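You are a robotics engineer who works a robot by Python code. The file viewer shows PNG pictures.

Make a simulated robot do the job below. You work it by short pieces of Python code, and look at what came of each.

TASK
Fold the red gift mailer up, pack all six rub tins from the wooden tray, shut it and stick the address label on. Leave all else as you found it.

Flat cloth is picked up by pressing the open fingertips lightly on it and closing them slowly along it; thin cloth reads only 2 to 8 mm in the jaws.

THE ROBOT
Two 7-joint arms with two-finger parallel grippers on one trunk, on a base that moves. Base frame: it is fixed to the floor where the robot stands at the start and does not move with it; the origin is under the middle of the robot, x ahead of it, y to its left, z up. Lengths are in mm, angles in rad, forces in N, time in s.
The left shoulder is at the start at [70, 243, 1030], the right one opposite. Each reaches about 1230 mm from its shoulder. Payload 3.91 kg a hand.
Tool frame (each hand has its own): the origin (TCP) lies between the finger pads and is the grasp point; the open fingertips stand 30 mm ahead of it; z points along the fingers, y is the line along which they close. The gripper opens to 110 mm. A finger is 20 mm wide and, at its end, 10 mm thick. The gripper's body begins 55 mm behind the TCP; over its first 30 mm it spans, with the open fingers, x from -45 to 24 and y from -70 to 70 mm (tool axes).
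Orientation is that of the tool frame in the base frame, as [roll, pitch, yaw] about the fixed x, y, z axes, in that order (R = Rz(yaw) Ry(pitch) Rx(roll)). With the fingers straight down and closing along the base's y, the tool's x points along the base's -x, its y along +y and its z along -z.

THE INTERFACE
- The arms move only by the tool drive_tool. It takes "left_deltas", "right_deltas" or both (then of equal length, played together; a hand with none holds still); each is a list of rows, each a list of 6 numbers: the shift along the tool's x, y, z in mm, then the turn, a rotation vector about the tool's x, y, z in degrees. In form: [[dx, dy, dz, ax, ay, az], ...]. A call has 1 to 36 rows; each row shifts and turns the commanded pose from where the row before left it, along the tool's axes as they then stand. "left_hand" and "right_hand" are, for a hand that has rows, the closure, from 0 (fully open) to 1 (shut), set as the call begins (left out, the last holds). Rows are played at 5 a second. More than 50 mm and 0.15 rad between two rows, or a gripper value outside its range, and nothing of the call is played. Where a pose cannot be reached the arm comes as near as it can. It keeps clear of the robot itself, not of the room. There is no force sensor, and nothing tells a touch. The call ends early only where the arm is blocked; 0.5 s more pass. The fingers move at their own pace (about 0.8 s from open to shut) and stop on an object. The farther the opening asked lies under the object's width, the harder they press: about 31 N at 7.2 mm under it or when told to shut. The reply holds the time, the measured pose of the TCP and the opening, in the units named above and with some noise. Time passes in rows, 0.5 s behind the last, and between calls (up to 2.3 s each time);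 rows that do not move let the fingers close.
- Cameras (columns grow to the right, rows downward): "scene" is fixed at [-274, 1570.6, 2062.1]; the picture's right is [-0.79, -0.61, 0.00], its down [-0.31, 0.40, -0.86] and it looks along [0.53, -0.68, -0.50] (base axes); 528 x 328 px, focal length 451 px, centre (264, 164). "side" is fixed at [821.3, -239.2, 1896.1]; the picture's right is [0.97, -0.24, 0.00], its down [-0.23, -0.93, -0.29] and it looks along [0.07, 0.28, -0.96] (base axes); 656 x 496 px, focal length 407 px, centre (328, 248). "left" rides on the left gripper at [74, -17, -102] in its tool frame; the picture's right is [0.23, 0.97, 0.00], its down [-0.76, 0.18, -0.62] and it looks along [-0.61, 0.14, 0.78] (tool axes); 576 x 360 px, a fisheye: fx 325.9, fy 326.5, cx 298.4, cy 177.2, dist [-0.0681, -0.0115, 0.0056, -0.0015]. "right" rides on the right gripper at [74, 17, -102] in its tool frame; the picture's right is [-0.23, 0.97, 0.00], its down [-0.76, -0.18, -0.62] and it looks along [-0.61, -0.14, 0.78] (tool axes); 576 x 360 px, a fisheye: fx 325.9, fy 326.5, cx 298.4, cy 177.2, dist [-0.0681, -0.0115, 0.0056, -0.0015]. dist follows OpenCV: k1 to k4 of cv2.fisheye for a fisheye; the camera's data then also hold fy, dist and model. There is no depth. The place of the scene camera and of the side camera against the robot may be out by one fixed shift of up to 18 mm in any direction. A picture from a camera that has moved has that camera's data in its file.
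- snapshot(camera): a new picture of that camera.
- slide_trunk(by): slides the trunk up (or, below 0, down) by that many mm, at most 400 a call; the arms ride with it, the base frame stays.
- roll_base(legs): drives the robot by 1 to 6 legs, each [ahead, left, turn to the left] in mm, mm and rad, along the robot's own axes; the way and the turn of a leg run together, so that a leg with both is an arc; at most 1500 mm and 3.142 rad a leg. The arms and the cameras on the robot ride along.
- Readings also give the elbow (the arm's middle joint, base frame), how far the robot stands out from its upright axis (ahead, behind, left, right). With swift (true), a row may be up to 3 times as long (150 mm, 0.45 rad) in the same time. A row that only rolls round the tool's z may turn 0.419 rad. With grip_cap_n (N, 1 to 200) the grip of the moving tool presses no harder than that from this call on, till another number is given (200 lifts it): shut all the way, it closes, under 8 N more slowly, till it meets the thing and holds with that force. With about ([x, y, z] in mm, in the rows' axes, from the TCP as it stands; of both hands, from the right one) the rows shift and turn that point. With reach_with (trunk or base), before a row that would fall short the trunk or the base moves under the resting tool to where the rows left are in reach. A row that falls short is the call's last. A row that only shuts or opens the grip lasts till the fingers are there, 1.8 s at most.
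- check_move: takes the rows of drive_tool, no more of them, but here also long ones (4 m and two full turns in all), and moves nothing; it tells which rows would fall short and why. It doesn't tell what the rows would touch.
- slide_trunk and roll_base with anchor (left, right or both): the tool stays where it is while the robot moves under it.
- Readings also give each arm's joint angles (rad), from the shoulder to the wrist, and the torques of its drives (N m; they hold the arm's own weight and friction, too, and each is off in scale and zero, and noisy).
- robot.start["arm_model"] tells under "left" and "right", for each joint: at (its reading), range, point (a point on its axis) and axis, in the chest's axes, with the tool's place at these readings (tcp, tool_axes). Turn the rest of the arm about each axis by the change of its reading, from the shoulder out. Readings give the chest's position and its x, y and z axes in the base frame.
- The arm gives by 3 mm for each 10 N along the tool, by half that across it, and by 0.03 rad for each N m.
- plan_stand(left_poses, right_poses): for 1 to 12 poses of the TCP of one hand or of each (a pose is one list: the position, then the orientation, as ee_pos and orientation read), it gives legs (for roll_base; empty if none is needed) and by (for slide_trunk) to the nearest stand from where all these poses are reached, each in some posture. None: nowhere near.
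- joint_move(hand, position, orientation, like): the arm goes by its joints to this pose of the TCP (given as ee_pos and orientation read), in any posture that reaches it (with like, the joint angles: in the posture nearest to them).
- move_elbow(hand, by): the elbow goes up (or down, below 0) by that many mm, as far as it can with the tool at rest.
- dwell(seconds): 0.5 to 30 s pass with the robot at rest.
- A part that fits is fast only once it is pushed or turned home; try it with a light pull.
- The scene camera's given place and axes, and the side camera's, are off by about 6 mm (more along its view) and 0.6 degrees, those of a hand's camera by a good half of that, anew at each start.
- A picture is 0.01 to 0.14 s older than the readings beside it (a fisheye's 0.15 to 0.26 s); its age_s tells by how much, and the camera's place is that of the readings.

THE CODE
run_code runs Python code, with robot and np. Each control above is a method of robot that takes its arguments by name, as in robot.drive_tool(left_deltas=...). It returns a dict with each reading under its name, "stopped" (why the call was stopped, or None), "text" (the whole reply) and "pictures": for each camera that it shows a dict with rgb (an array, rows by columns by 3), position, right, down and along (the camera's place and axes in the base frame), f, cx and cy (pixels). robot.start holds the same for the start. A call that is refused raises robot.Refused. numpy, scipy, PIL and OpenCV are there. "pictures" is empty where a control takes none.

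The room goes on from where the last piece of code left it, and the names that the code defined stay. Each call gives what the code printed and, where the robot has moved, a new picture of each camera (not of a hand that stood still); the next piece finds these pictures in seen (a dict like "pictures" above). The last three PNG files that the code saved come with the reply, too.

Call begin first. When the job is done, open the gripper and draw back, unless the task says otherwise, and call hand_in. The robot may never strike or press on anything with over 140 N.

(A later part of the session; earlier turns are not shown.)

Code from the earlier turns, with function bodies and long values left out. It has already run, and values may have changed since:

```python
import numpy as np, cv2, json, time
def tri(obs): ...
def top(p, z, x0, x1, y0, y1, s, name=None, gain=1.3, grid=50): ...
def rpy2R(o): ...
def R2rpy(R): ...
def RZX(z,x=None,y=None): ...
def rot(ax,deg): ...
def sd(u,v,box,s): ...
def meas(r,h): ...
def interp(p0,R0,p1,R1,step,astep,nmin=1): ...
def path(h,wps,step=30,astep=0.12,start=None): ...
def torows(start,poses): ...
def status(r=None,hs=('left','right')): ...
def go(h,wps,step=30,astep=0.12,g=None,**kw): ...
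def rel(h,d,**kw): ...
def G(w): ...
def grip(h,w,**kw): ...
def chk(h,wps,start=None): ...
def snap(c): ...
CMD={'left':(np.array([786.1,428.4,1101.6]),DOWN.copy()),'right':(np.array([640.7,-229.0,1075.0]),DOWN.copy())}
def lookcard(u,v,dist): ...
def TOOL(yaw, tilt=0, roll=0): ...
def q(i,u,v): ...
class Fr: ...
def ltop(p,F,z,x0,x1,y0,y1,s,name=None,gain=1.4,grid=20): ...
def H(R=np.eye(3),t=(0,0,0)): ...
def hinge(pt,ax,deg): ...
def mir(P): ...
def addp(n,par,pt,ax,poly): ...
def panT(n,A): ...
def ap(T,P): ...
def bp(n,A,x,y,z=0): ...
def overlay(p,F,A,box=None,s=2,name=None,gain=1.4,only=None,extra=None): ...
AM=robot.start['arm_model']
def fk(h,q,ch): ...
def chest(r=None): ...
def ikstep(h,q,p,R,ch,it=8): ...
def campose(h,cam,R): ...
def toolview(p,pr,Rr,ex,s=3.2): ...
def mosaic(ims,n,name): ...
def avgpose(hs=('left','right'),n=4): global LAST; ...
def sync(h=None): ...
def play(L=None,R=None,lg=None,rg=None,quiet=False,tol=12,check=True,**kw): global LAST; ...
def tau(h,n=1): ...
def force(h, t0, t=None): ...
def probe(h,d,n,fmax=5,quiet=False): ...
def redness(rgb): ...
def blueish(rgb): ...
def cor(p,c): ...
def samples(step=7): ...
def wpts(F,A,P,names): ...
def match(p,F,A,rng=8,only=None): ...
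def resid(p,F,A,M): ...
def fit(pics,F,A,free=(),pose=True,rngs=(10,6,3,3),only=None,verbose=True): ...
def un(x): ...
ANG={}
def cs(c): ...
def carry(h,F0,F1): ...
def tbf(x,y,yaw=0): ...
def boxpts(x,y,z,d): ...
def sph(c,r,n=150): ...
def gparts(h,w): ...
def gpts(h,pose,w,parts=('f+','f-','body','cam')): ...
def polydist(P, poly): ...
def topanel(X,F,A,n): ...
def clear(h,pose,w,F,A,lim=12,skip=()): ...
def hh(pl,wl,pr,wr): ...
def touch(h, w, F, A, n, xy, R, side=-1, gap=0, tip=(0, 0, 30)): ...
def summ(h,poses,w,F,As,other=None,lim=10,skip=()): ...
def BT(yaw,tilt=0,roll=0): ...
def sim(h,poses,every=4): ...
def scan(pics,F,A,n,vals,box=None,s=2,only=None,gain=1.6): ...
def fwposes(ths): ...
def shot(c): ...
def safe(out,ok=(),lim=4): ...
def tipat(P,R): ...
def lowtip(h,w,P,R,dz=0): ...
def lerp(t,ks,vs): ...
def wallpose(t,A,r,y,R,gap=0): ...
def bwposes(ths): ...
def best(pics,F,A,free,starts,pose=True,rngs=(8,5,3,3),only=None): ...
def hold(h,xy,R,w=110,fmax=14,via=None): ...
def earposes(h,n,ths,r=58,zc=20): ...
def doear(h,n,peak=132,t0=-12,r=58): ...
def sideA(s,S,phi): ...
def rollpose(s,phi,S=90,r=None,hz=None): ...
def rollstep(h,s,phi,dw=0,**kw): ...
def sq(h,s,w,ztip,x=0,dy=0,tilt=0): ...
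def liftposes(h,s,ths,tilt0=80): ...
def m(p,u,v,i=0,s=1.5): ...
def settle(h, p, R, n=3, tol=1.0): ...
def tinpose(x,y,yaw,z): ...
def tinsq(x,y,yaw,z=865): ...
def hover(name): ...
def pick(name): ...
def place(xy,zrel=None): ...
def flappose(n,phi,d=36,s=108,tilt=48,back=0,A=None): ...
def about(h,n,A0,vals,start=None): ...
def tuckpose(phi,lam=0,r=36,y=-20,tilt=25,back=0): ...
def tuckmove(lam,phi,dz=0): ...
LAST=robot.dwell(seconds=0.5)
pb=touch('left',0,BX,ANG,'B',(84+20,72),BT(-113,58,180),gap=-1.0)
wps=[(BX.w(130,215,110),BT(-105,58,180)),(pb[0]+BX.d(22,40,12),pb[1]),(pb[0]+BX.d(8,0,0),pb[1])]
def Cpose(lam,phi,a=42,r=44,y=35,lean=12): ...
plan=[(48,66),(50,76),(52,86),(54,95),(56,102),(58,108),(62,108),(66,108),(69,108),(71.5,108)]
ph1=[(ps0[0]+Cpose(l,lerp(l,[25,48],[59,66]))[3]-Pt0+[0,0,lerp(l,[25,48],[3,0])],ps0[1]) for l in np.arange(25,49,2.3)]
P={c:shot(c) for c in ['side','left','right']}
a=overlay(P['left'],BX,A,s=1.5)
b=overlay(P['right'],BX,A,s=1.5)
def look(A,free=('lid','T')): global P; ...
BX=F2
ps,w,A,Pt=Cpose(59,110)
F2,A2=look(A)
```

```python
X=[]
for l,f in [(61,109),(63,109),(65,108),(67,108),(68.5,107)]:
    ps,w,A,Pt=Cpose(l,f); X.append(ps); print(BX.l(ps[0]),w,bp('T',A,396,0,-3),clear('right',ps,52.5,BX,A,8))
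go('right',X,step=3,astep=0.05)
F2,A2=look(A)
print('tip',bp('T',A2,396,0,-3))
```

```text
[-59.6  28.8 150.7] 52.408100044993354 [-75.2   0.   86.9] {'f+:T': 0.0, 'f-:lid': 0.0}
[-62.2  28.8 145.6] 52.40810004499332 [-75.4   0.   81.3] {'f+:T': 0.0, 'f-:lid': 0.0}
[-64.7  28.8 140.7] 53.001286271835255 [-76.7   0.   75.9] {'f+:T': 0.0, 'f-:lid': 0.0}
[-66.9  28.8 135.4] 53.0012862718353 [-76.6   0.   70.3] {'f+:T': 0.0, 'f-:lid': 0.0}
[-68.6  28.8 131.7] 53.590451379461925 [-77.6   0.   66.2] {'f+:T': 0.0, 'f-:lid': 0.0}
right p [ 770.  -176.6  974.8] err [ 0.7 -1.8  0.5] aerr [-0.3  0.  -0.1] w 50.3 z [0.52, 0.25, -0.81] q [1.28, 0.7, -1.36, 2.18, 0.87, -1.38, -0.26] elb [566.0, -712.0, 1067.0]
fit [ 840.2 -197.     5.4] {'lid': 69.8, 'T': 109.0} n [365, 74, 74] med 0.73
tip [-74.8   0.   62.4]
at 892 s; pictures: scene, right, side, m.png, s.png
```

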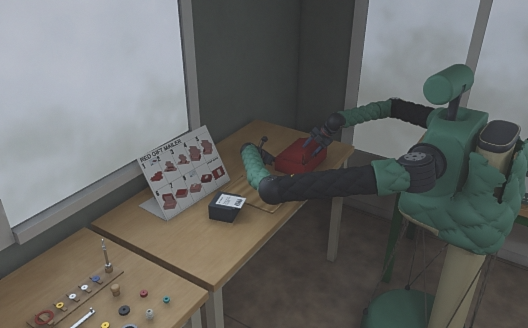

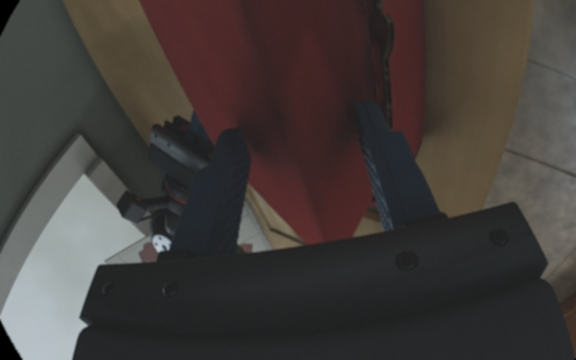

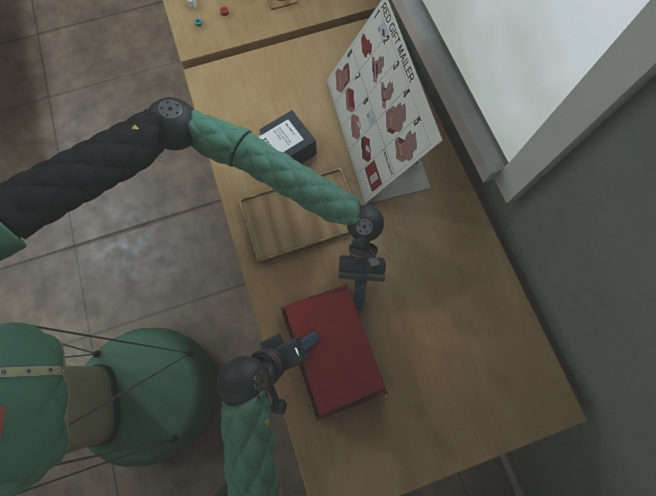

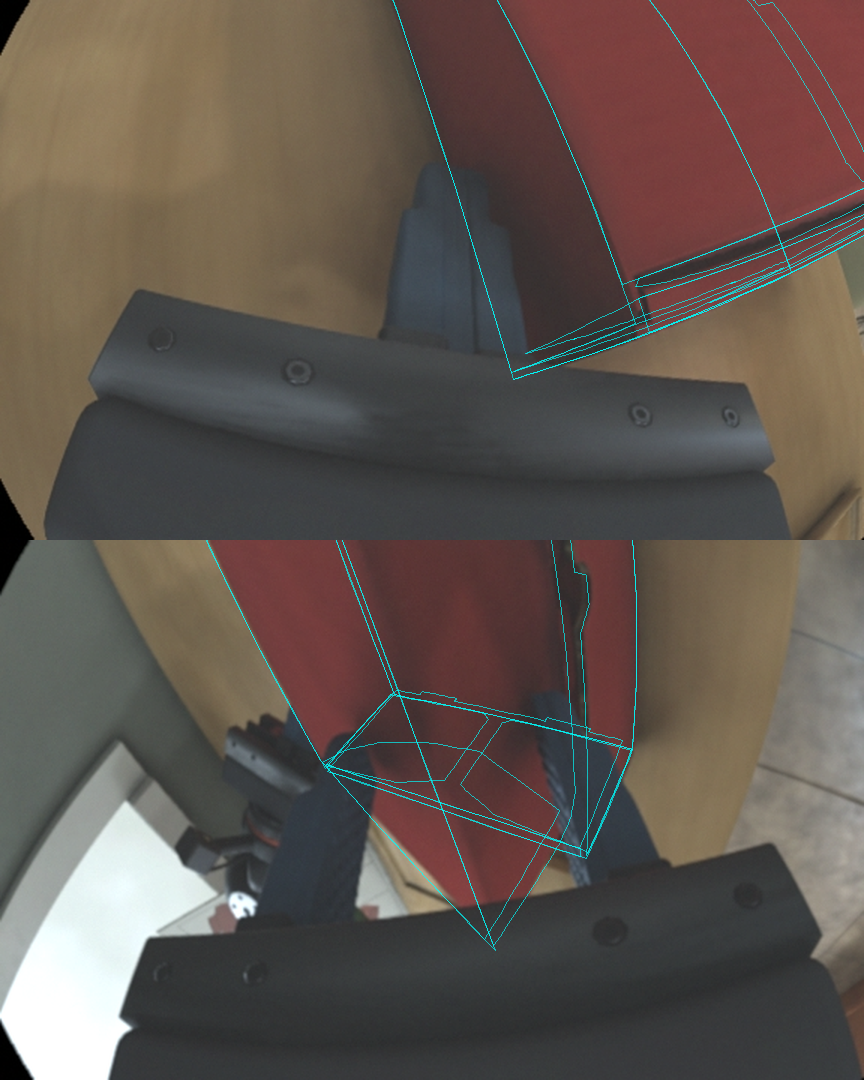

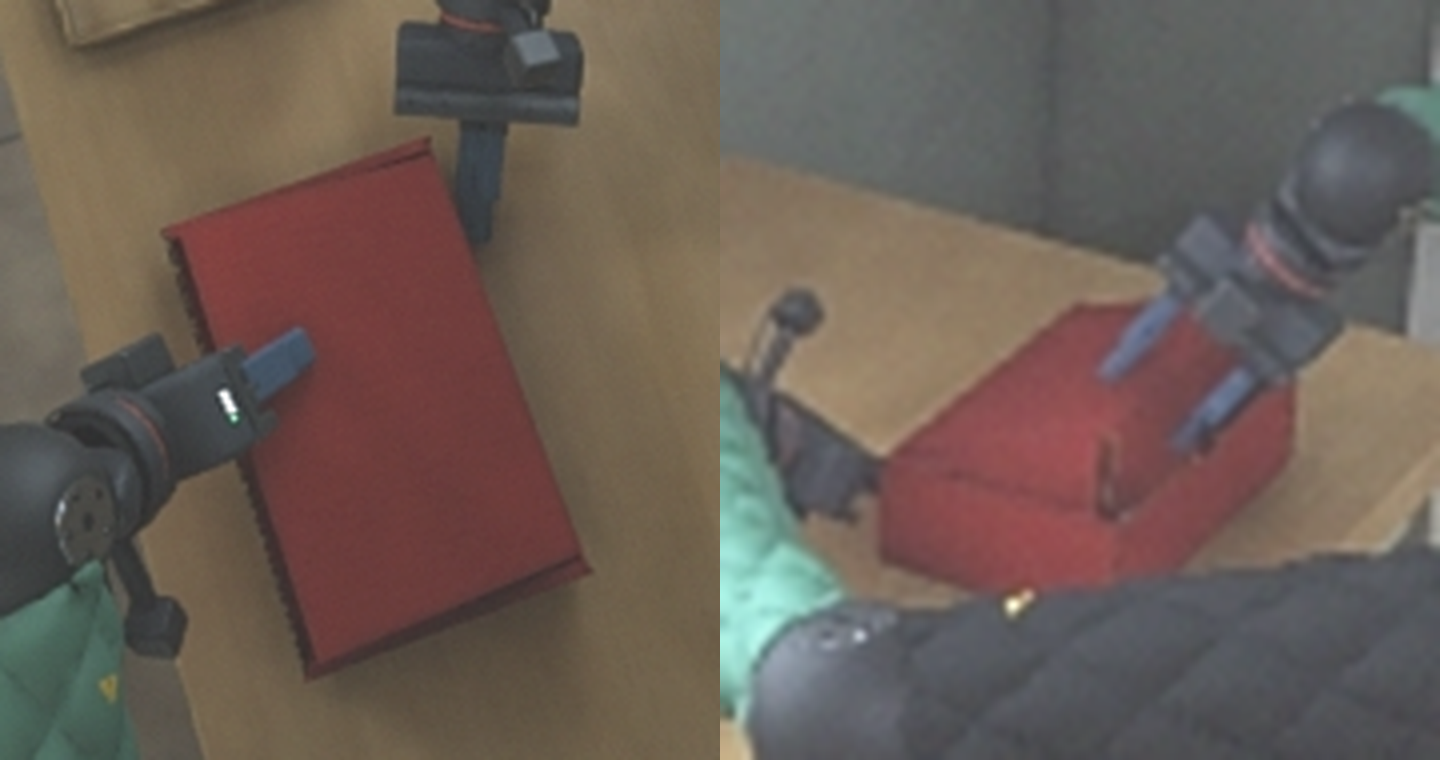

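```python
BX=F2
p,R=CMD['right']; w=LAST['right_width']
tipr=p+R@np.array([0,-w/2-2,30]); tipf=p+R@np.array([0,w/2,30])
print(BX.l(tipr),BX.l(tipf),topanel(tipr[None],BX,A2,'lid'),topanel(tipf[None],BX,A2,'T'))
print(BX.R.T@R)
ay=BX.R[:,1]
X=[]
for a in np.arange(4,41,4):
    Q=rot(ay,a); X.append((tipr+Q@(p-tipr),Q@R))
    A=dict(A2,T=100)
    print(a,BX.l(X[-1][0]+X[-1][1]@np.array([0,w/2,30])),np.round(BX.R.T@X[-1][1][:,2],2),clear('right',X[-1],w,BX,A,8))
chk('right',X)
```

```text
[-29.6  35.  122.3] [-73.1  35.   93.3] [[282.9  35.   -3.7]] [[365.1  35.   -1.9]]
[[ 0.1 -0.8  0.5]
 [-1.   0.   0.2]
 [-0.2 -0.6 -0.8]]
4 [-75.   35.   96.4] [ 0.5  0.2 -0.8] {'f+:T': 0.0, 'f-:lid': 0.0}
8 [-76.7  35.   99.6] [ 0.4  0.2 -0.9] {'f+:T': 0.0, 'f-:lid': 0.0}
12 [-78.2  35.  103. ] [ 0.4  0.2 -0.9] {'f+:T': 0.0, 'f-:lid': 0.0}
16 [-79.4  35.  106.4] [ 0.3  0.2 -0.9] {'f+:T': 0.2, 'f-:lid': 0.0}
20 [-80.4  35.  109.9] [ 0.2  0.2 -0.9] {'f+:T': 1.9, 'f-:lid': 0.0}
24 [-81.2  35.  113.5] [ 0.2  0.2 -1. ] {'f+:T': 3.4, 'f-:lid': 0.0}
28 [-81.7  35.  117.1] [ 0.1  0.2 -1. ] {'f+:T': 4.7, 'f-:lid': 0.0}
32 [-81.9  35.  120.8] [ 0.   0.2 -1. ] {'f+:T': 5.7, 'f-:lid': 0.0}
36 [-81.9  35.  124.4] [-0.   0.2 -1. ] {'f+:T': 6.5, 'f-:lid': 0.0}
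40 [-81.6  35.  128. ] [-0.1  0.2 -1. ] {'f+:T': 7.0, 'f-:lid': 0.0}
right every row is in reach
at 892 s; pictures: scene, side
```

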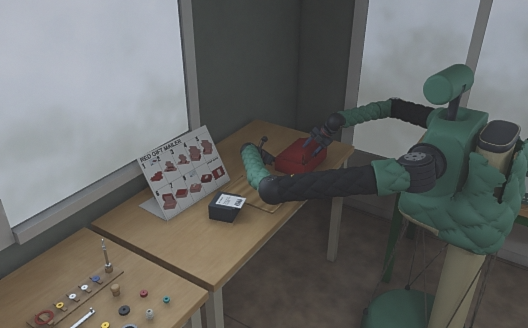

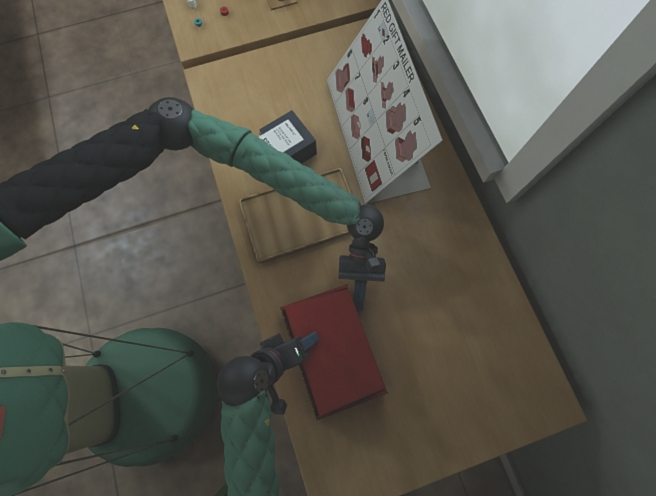

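```python
X=[]
for a in np.arange(4,45,4):
    Q=rot(ay,a); X.append((tipr+Q@(p-tipr),Q@R))
go('right',X,step=20,astep=0.08)
p1,R1=CMD['right']
t0=tau('right',2)
hp=BX.w(bp('lid',A2,160.5,0,0))
def lidpose(l):
    Q=rot(ay,-(l-69.5)); return (p1+(hp+Q@(tipr-hp))-tipr,R1)
for l in [72,74,76,78,80]:
    ps=lidpose(l); A=dict(A2,lid=l,T=100-(l-70)*0.4)
    go('right',[ps],step=3,quiet=True); print(l,BX.l(ps[0]),force('right',t0),clear('right',ps,w,BX,A,8))
F2,A2=look(A)
```

```text
right p [ 787.4 -173.1  998. ] err [ 0.8  0.1 -0.6] aerr [-0.2 -0.1  0. ] w 52.1 z [-0.19, 0.19, -0.96] q [1.35, 0.57, -1.28, 1.83, 1.66, -1.66, -0.39] elb [608.0, -656.0, 1092.0]
72 [-53.   28.8 151. ] [1.8 0.  1.8] {'f-:lid': 0.0}
74 [-54.3  28.8 147. ] [1.2 0.3 1.4] {'f+:T': 8.0, 'f-:lid': 0.0}
76 [-55.6  28.8 142.9] [0.2 0.9 0.9] {'f+:T': 7.5, 'f-:lid': 0.0}
78 [-56.6  28.8 138.7] [ 0.6 -0.1  1.1] {'f+:T': 7.5, 'f-:lid': 0.0}
80 [-57.5  28.8 134.6] [0.3 0.3 1.5] {'f+:T': 7.8, 'f-:lid': 0.0}
fit [ 837.4 -197.4    5.8] {'lid': 80.4, 'T': 96.2} n [310, 80, 118] med 0.51
at 901 s; pictures: scene, right, side, m.png, s.png
```

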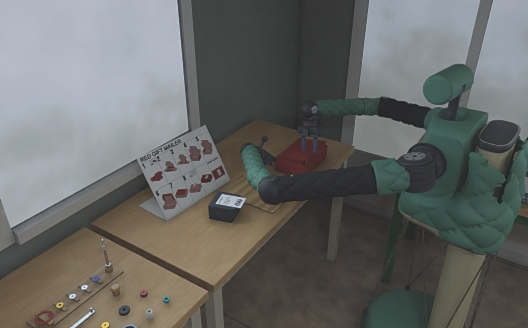

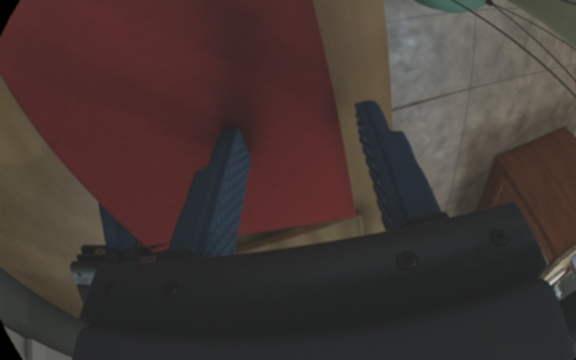

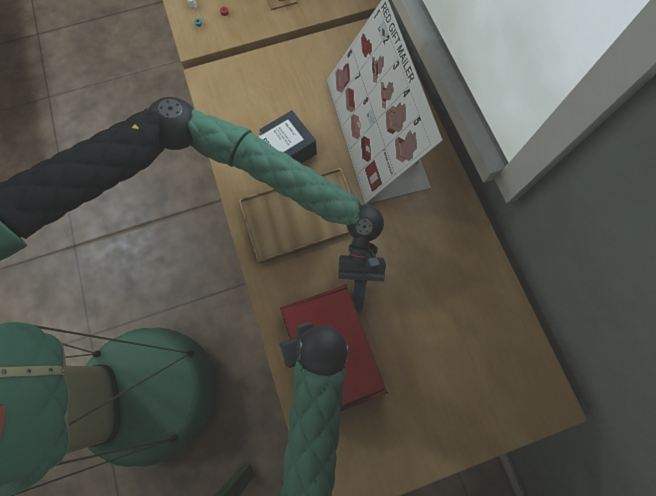

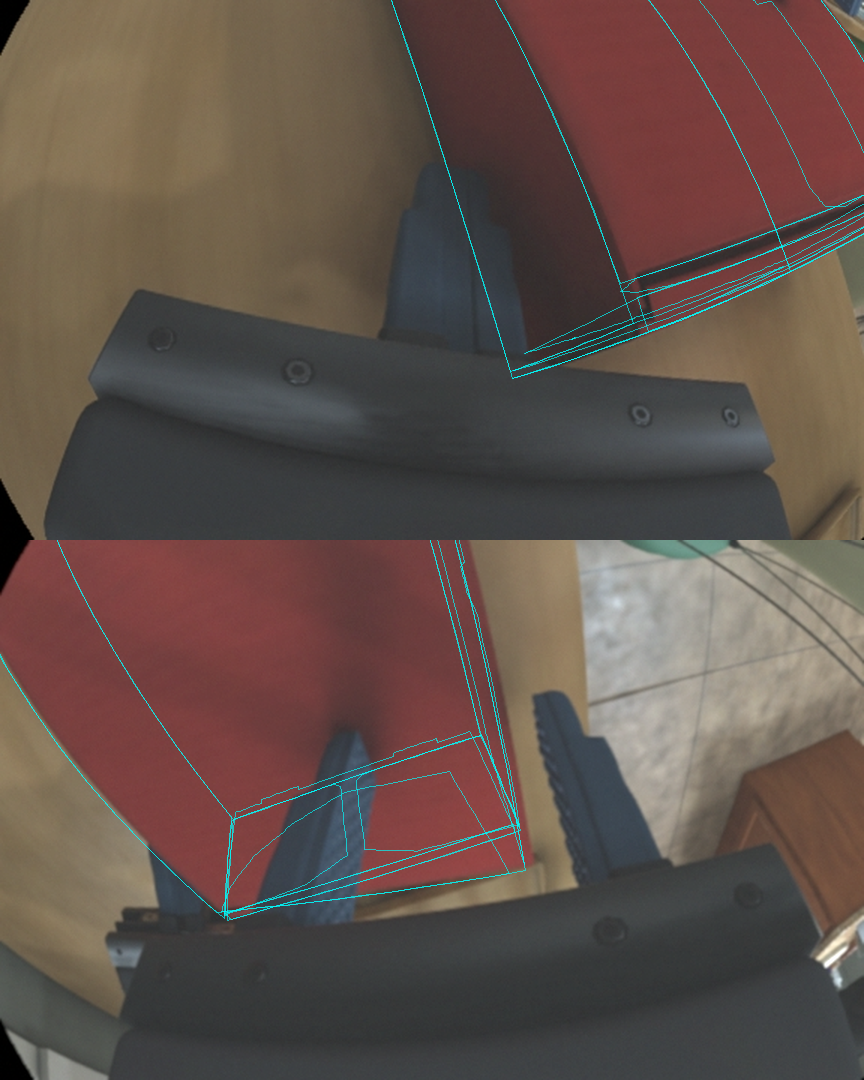

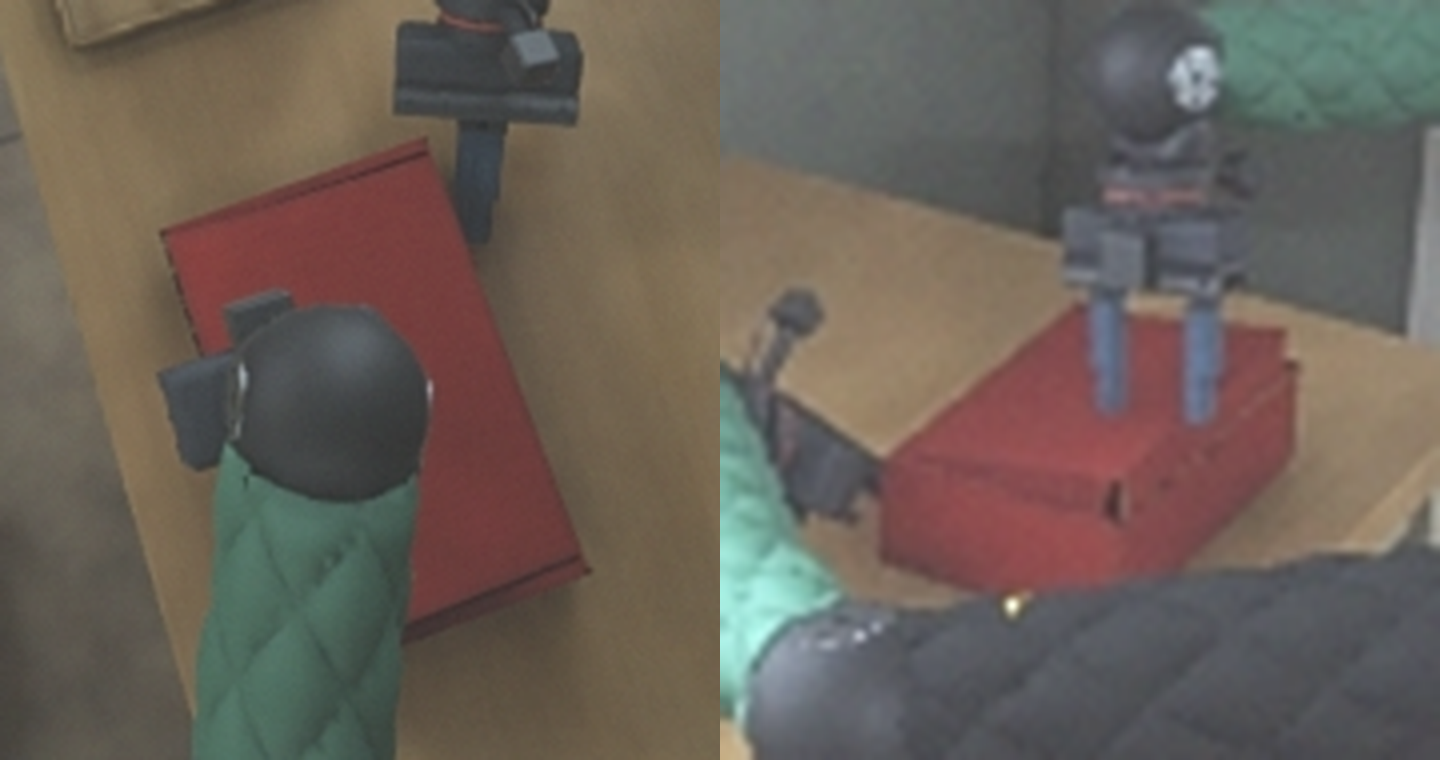

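```python
for l in [82,84,86,87,88,89,90,91,92,93]:
    ps=lidpose(l)
    go('right',[ps],step=3,quiet=True); f=force('right',t0); pm=meas(LAST,'right')
    low=gpts('right',pm,LAST['right_width'],('f-',)); lz=BX.l(low)[:,2].min()
    print(l,BX.l(ps[0]),pm[0]-ps[0],f,round(lz,1))
    if f[2]>8: break
A=dict(A2,lid=90,T=90)
BX=F2
F2,A2=look(A,free=('lid',))
```

```text
82 [-58.3  28.8 130.4] [ 0.6 -1.9 -0.1] [ 0.8 -0.2  1. ] 93.1
84 [-58.9  28.8 126.1] [ 0.9 -0.9 -0.2] [-1.3 -0.   3.3] 88.7
86 [-59.4  28.8 121.9] [ 0.3 -0.5 -0.3] [-0.  -1.2  1.6] 84.3
87 [-59.6  28.8 119.8] [ 0.7 -0.7 -0.3] [ 0.3 -1.9  2. ] 82.2
88 [-59.8  28.8 117.6] [ 1.4 -1.  -1. ] [ 0.8 -1.8  1.9] 79.3
89 [-59.9  28.8 115.5] [ 2.7 -0.3  0.4] [-0.1 -0.   1.2] 78.6
90 [-59.9  28.8 113.4] [ 0.4 -1.3  0.6] [ 1.5 -0.2  1.7] 76.7
91 [-60.   28.8 111.2] [0.5 0.  0.1] [0.3 0.5 1.5] 74.0
92 [-60.   28.8 109.1] [1.6 0.1 1.7] [ 0.7 -0.8  4.3] 73.6
93 [-59.9  28.8 106.9] [1.6 0.2 3.7] [ 0.2 -1.8  9.4] 73.5
fit [ 838.1 -197.3    5.6] {'lid': 91.0} n [287, 80, 52] med 0.51
at 907 s; pictures: scene, right, side, m.png, s.png
```

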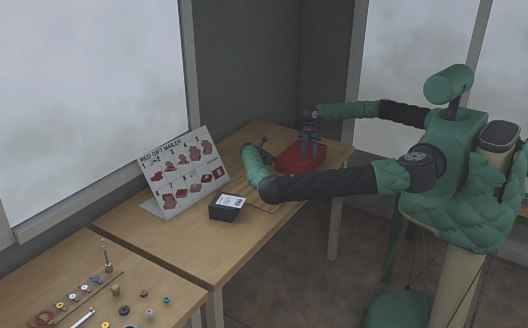

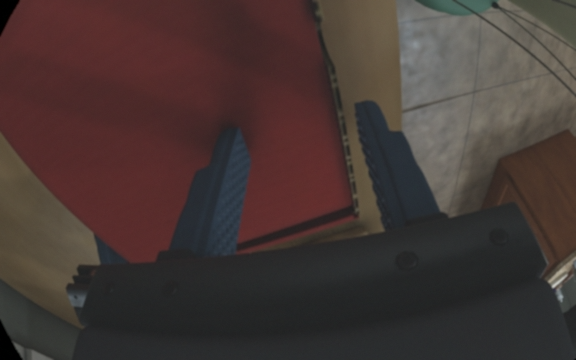

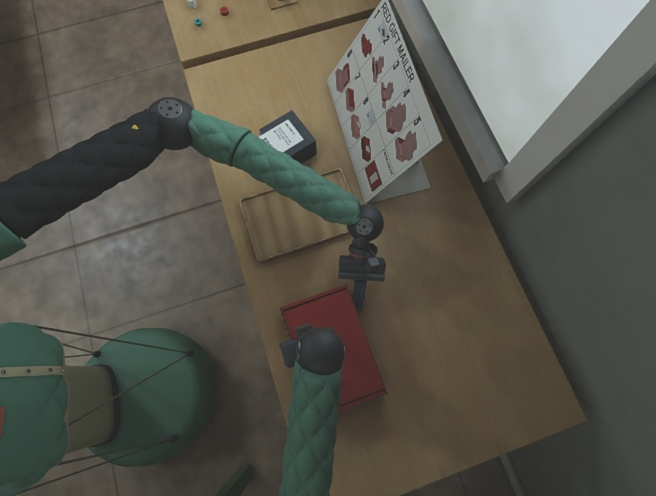

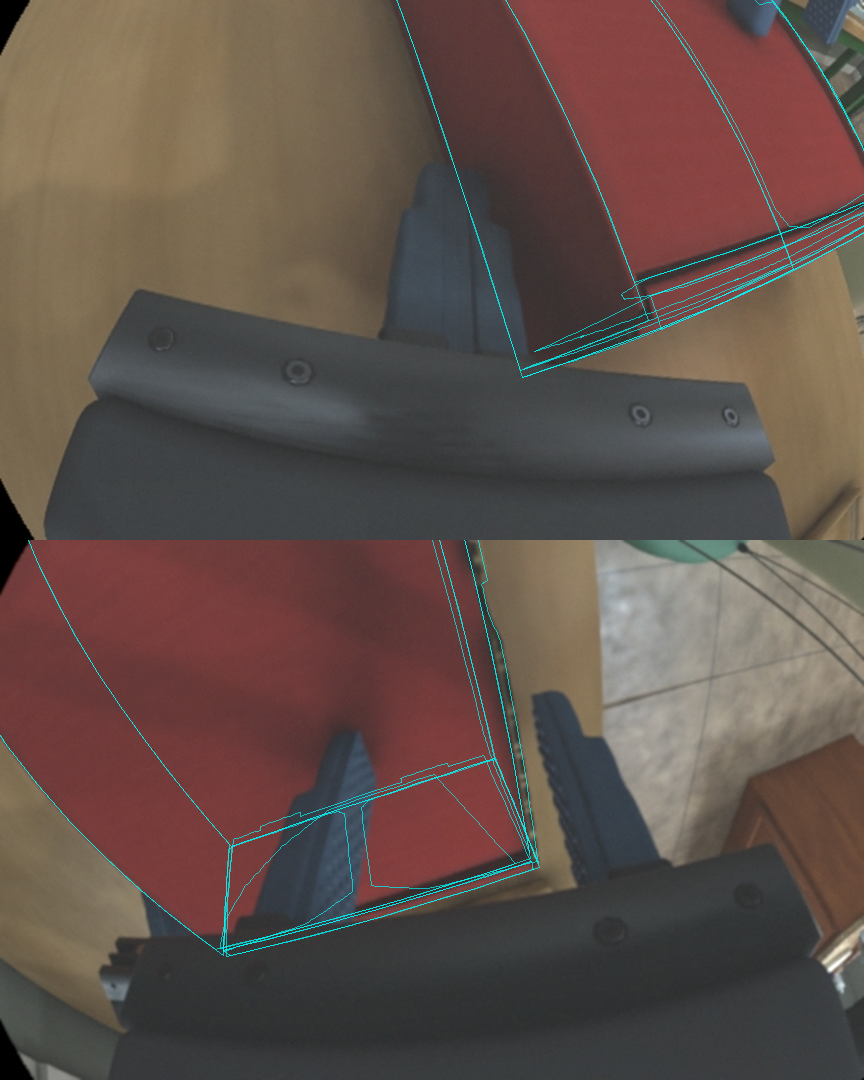

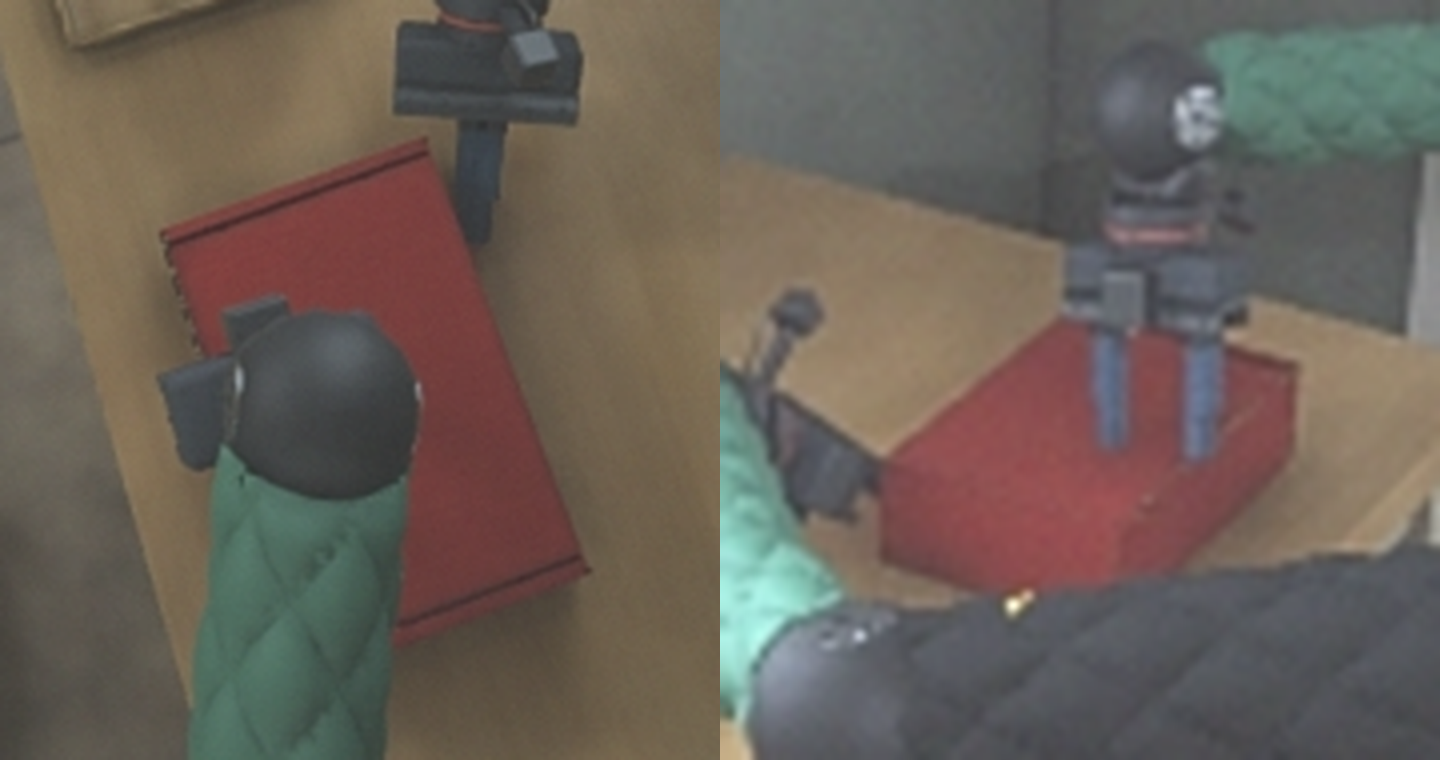

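```python
robot.dwell(seconds=8)
BX=F2
rel('right',[0,0,12],step=3,quiet=True); rel('right',[0,0,40],step=10)
robot.dwell(seconds=2)
F2,A2=look(A,free=('lid',))
```

```text
right p [ 778.5 -174.3 1001.7] err [ 0.7 -0.3  0.2] aerr [-0.3 -0.2  0.1] w 52.2 z [-0.19, 0.18, -0.96] q [1.35, 0.58, -1.28, 1.85, 1.67, -1.66, -0.38] elb [605.0, -660.0, 1098.0]
fit [ 838.5 -197.3    5.6] {'lid': 90.8} n [286, 78, 83] med 0.5
at 921 s; pictures: scene, right, side, m.png, s.png
```

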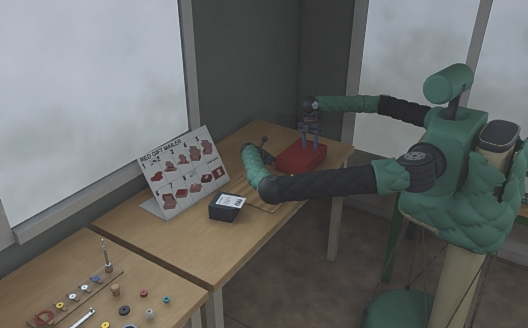

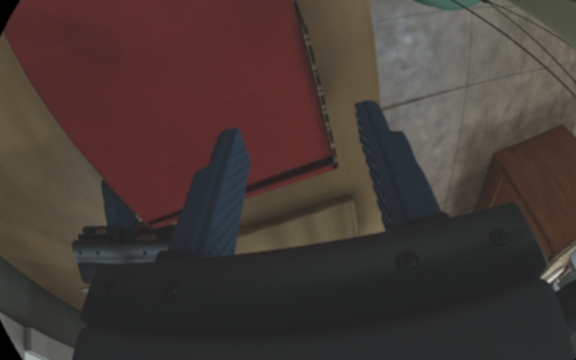

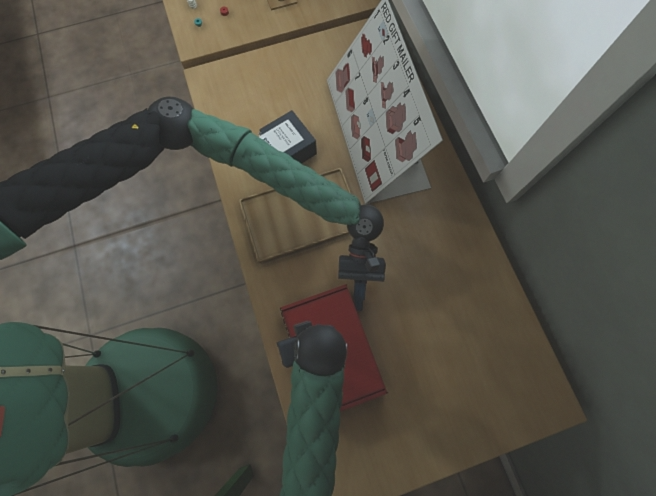

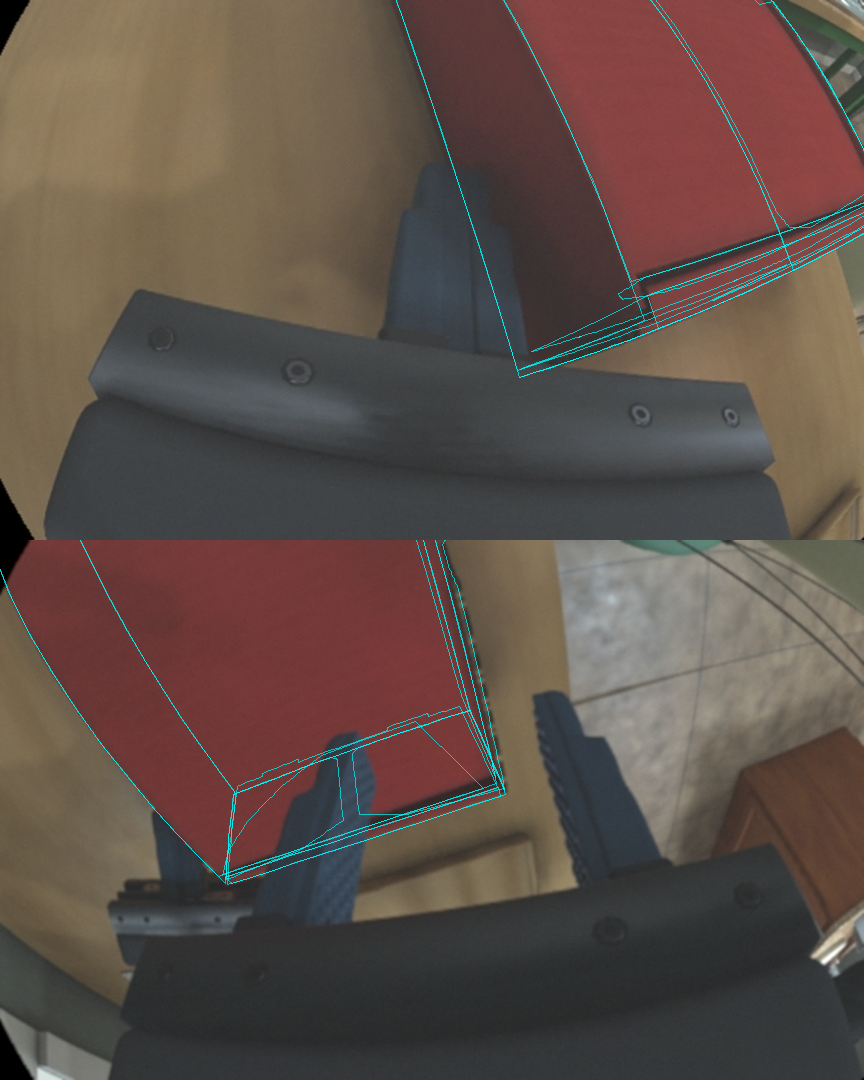

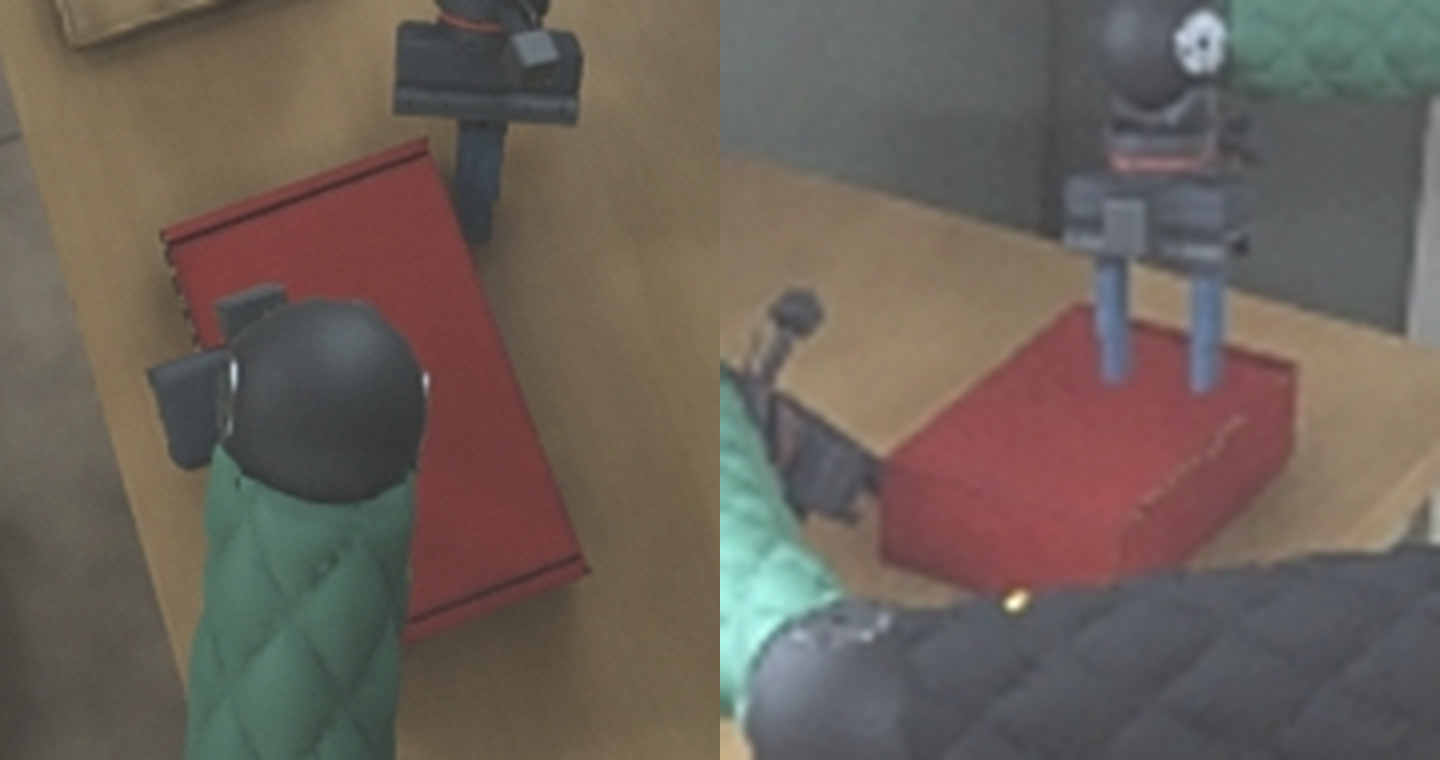

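```python
BX=F2; ANG=dict(A2,lid=90.8,T=90)
go('left',[wps[2]],step=4,quiet=True)
go('left',[wps[1],wps[0]],step=20)
go('right',[(np.array([740,-380,1090.]),None)])
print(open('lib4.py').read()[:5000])
```

```text
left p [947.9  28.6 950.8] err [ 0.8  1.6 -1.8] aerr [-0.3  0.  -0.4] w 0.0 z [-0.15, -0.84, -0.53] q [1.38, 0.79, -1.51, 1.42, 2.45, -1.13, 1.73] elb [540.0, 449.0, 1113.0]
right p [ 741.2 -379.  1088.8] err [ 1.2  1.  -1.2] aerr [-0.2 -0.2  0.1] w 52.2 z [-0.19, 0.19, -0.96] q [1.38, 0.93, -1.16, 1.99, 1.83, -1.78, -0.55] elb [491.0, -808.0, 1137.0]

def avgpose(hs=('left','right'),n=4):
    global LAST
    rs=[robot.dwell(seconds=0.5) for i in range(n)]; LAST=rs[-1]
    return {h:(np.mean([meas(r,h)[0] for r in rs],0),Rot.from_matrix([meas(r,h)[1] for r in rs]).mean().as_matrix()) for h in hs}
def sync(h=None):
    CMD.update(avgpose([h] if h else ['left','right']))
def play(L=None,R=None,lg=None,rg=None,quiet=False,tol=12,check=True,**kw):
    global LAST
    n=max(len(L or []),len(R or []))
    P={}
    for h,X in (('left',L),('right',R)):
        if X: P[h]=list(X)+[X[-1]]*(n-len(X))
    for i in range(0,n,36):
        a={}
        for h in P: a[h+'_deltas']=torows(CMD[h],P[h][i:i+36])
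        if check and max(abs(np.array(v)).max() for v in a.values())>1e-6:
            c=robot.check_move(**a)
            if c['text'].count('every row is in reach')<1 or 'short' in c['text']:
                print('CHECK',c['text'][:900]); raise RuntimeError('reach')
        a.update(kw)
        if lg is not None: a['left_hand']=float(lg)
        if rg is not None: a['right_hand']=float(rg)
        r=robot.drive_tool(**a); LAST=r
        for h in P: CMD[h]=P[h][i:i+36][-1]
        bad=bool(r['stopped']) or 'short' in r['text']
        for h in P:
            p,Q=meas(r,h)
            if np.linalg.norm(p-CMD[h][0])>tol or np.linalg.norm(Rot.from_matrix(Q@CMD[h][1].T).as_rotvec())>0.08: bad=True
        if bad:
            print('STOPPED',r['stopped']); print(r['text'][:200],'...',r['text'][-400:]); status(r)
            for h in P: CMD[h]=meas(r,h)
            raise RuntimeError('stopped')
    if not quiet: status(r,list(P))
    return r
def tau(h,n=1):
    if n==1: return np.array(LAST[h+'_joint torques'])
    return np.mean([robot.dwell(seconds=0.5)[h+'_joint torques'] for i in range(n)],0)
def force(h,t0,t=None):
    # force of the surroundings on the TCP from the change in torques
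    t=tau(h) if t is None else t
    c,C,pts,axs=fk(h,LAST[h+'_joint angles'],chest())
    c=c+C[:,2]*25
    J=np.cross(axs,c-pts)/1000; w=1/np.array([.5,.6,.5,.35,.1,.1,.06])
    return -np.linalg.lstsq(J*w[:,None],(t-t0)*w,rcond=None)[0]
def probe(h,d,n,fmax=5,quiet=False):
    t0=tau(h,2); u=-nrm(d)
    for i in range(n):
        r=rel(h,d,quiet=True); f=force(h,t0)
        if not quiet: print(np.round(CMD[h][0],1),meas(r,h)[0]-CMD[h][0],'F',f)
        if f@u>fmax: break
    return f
at 926 s; pictures: scene, right, left, side
```

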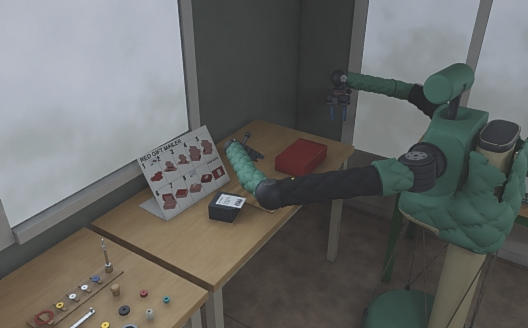

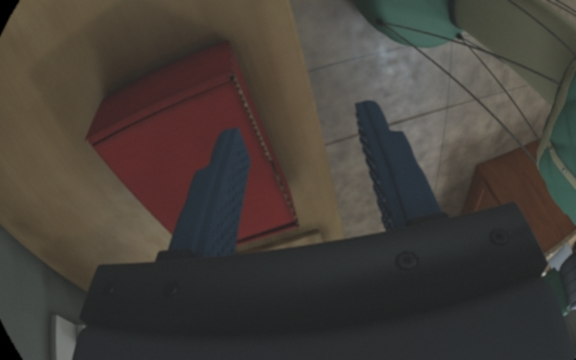

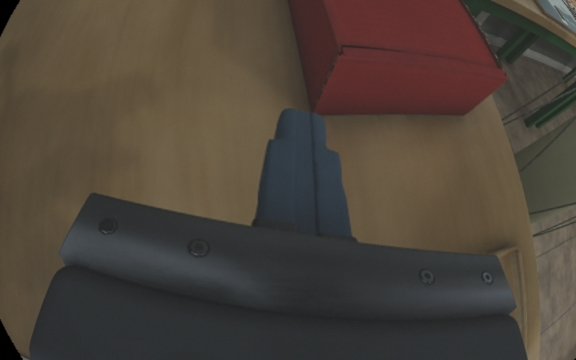

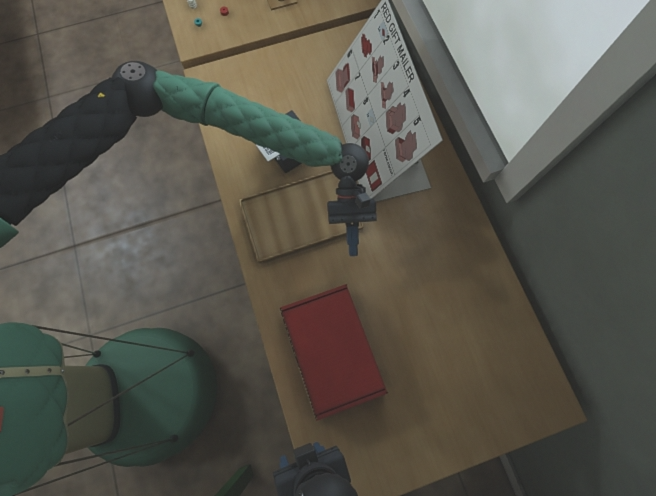

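```python
print(np.array(AM['left']['range']))
for roll in (0,90,-90,180): print(roll,np.round(TOOL(21,90,roll).T,2).tolist())
LB=Fr(780,347.5,21.3,914)
for roll in (90,-90):
    W=[(np.array([800,100,1060.]),TOOL(-50,60,180)),(np.array([720,280,1060.]),TOOL(21,60,180 if roll>0 else -180)),(LB.w([-80,0,50]),TOOL(21,90,roll)),(LB.w([-10,0,0]),TOOL(21,90,roll))]
    print(roll, sim('left',W))
```

```text
[[-1.2  3. ]
 [-0.4  2.6]
 [-2.6  2.6]
 [ 0.   2.5]
 [-2.9  2.9]
 [-2.   2. ]
 [-3.   3. ]]
0 [[-0.0, -0.0, -1.0], [-0.36, 0.93, 0.0], [0.93, 0.36, -0.0]]
90 [[-0.36, 0.93, -0.0], [0.0, 0.0, 1.0], [0.93, 0.36, -0.0]]
-90 [[0.36, -0.93, -0.0], [-0.0, 0.0, -1.0], [0.93, 0.36, -0.0]]
180 [[0.0, 0.0, 1.0], [0.36, -0.93, 0.0], [0.93, 0.36, -0.0]]
0 [1.61, 1.26, -1.73, 2.06, 2.08, -0.38, 2.55] 21 9 elb [ 345.  594. 1193.] wr [ 717.  265. 1134.]
3 [1.37, 1.37, -1.65, 2.28, 2.86, 1.3, 2.65] 153 39 elb [ 285.  612. 1160.] wr [ 606.  241. 1060.]
90 [[ 1.6  1.3 -1.7  2.1  2.1 -0.4  2.5]
 [ 1.4  1.6 -1.7  2.1  2.2  0.3  2.6]
 [ 1.4  1.4 -1.7  2.4  2.9  1.4  2.6]
 [ 1.4  1.4 -1.7  2.3  2.9  1.3  2.7]]
0 [1.61, 1.26, -1.73, 2.06, 2.08, -0.38, 2.55] 21 9 elb [ 345.  594. 1193.] wr [ 717.  265. 1134.]
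3 [1.23, 1.35, -1.8, 2.16, 2.63, 1.29, 0.41] 6 2 elb [ 286.  610. 1131.] wr [589. 275. 915.]
-90 [[ 1.6  1.3 -1.7  2.1  2.1 -0.4  2.5]
 [ 1.4  1.6 -1.7  2.1  2.2  0.3  2.6]
 [ 1.4  1.7 -1.7  2.1  2.1  0.2  2.2]
 [ 1.2  1.3 -1.8  2.2  2.6  1.3  0.4]]
at 926 s; pictures: none, as the robot has not moved
```

```python
W=[(np.array([880,20,1040.]),None),(np.array([770,120,1060.]),TOOL(-40,60,180)),(np.array([740,250,1050.]),TOOL(0,70,200)),(np.array([735,320,1000.]),TOOL(21,75,200))]
X=path('left',W)
sim('left',X)
chk('left',W)
```

```text
0 [1.39, 0.8, -1.51, 1.45, 2.45, -1.12, 1.76] 0 0 elb [ 539.  454. 1122.] wr [ 958.  184. 1075.]
4 [1.47, 0.95, -1.52, 1.7, 2.41, -0.97, 1.96] 0 0 elb [ 488.  508. 1157.] wr [ 877.  192. 1142.]
8 [1.59, 1.16, -1.68, 2.0, 2.09, -0.54, 2.49] 0 0 elb [ 395.  571. 1193.] wr [ 754.  225. 1149.]
12 [1.99, 1.3, -2.14, 2.15, 1.74, -0.3, 3.0] 23 9 elb [ 311.  603. 1244.] wr [ 672.  270. 1146.]
16 [1.71, 1.55, -1.83, 2.18, 1.48, -0.34, 3.0] 57 22 elb [ 194.  630. 1189.] wr [ 615.  364. 1138.]
20 [1.71, 1.7, -1.84, 2.16, 1.36, -0.31, 3.0] 91 34 elb [ 108.  631. 1177.] wr [ 569.  443. 1123.]
22 [1.7, 1.72, -1.85, 2.1, 1.37, -0.31, 3.0] 102 41 elb [ 102.  630. 1176.] wr [ 574.  477. 1110.]
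left every row is in reach
at 926 s; pictures: scene, side
```

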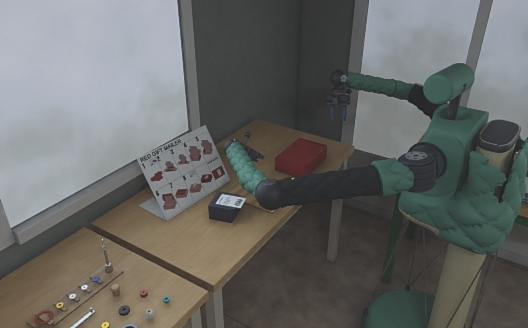

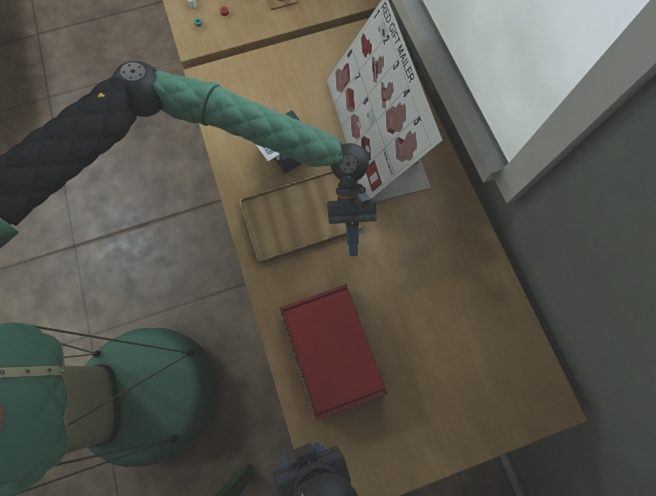

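```python
W=[(np.array([880,20,1040.]),None),(np.array([800,60,1060.]),TOOL(-70,70,250)),(np.array([770,150,1060.]),TOOL(-30,75,270)),(np.array([740,250,1050.]),TOOL(5,80,270)),(LB.w([-60,0,50]),TOOL(21.3,85,270))]
X=path('left',W)
q=sim('left',X,3)
chk('left',W)
print(robot.plan_stand(left_poses=[list(LB.w([-60,0,0]))+list(R2rpy(TOOL(21.3,90,270))),list(LB.w([0,0,0]))+list(R2rpy(TOOL(21.3,90,270))),list(BX.w([-70,-19,90]))+list(R2rpy(BT(0,80,270)))])['text'])
```

```text
0 [1.39, 0.8, -1.51, 1.45, 2.45, -1.12, 1.76] 0 0 elb [ 539.  454. 1122.] wr [ 958.  184. 1075.]
3 [1.46, 0.89, -1.51, 1.62, 2.44, -1.09, 1.88] 0 0 elb [ 513.  486. 1153.] wr [ 908.  179. 1141.]
6 [1.43, 0.98, -1.46, 1.77, 2.33, -0.92, 1.68] 0 0 elb [ 473.  519. 1148.] wr [ 853.  193. 1147.]
9 [1.37, 1.07, -1.41, 1.89, 2.24, -0.75, 1.46] 0 0 elb [ 432.  546. 1139.] wr [ 801.  208. 1143.]
12 [1.28, 1.15, -1.34, 2.0, 2.21, -0.58, 1.19] 0 0 elb [ 391.  568. 1126.] wr [ 753.  223. 1131.]
15 [1.36, 1.26, -1.46, 2.13, 1.83, -0.32, 1.41] 0 0 elb [ 340.  594. 1153.] wr [ 691.  239. 1124.]
18 [1.21, 1.35, -1.35, 2.26, 0.62, -0.35, 2.48] 0 0 elb [ 290.  610. 1145.] wr [ 629.  243. 1115.]
21 [1.01, 1.4, -1.18, 2.34, 0.14, -0.63, 2.91] 0 0 elb [ 256.  618. 1136.] wr [ 584.  241. 1100.]
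24 [0.48, 1.36, -0.66, 2.39, 0.0, -0.94, 2.97] 0 0 elb [ 231.  615. 1086.] wr [ 558.  236. 1087.]
27 [0.05, 1.2, -0.28, 2.37, -0.2, -1.09, 2.94] 0 0 elb [190. 591. 989.] wr [ 549.  245. 1032.]
29 [-0.07, 1.12, -0.21, 2.32, -0.38, -1.14, 2.98] 0 0 elb [161. 573. 946.] wr [548. 257. 980.]
left every row is in reach
legs: []
by: 0.0
at 926 s; pictures: scene, side
```

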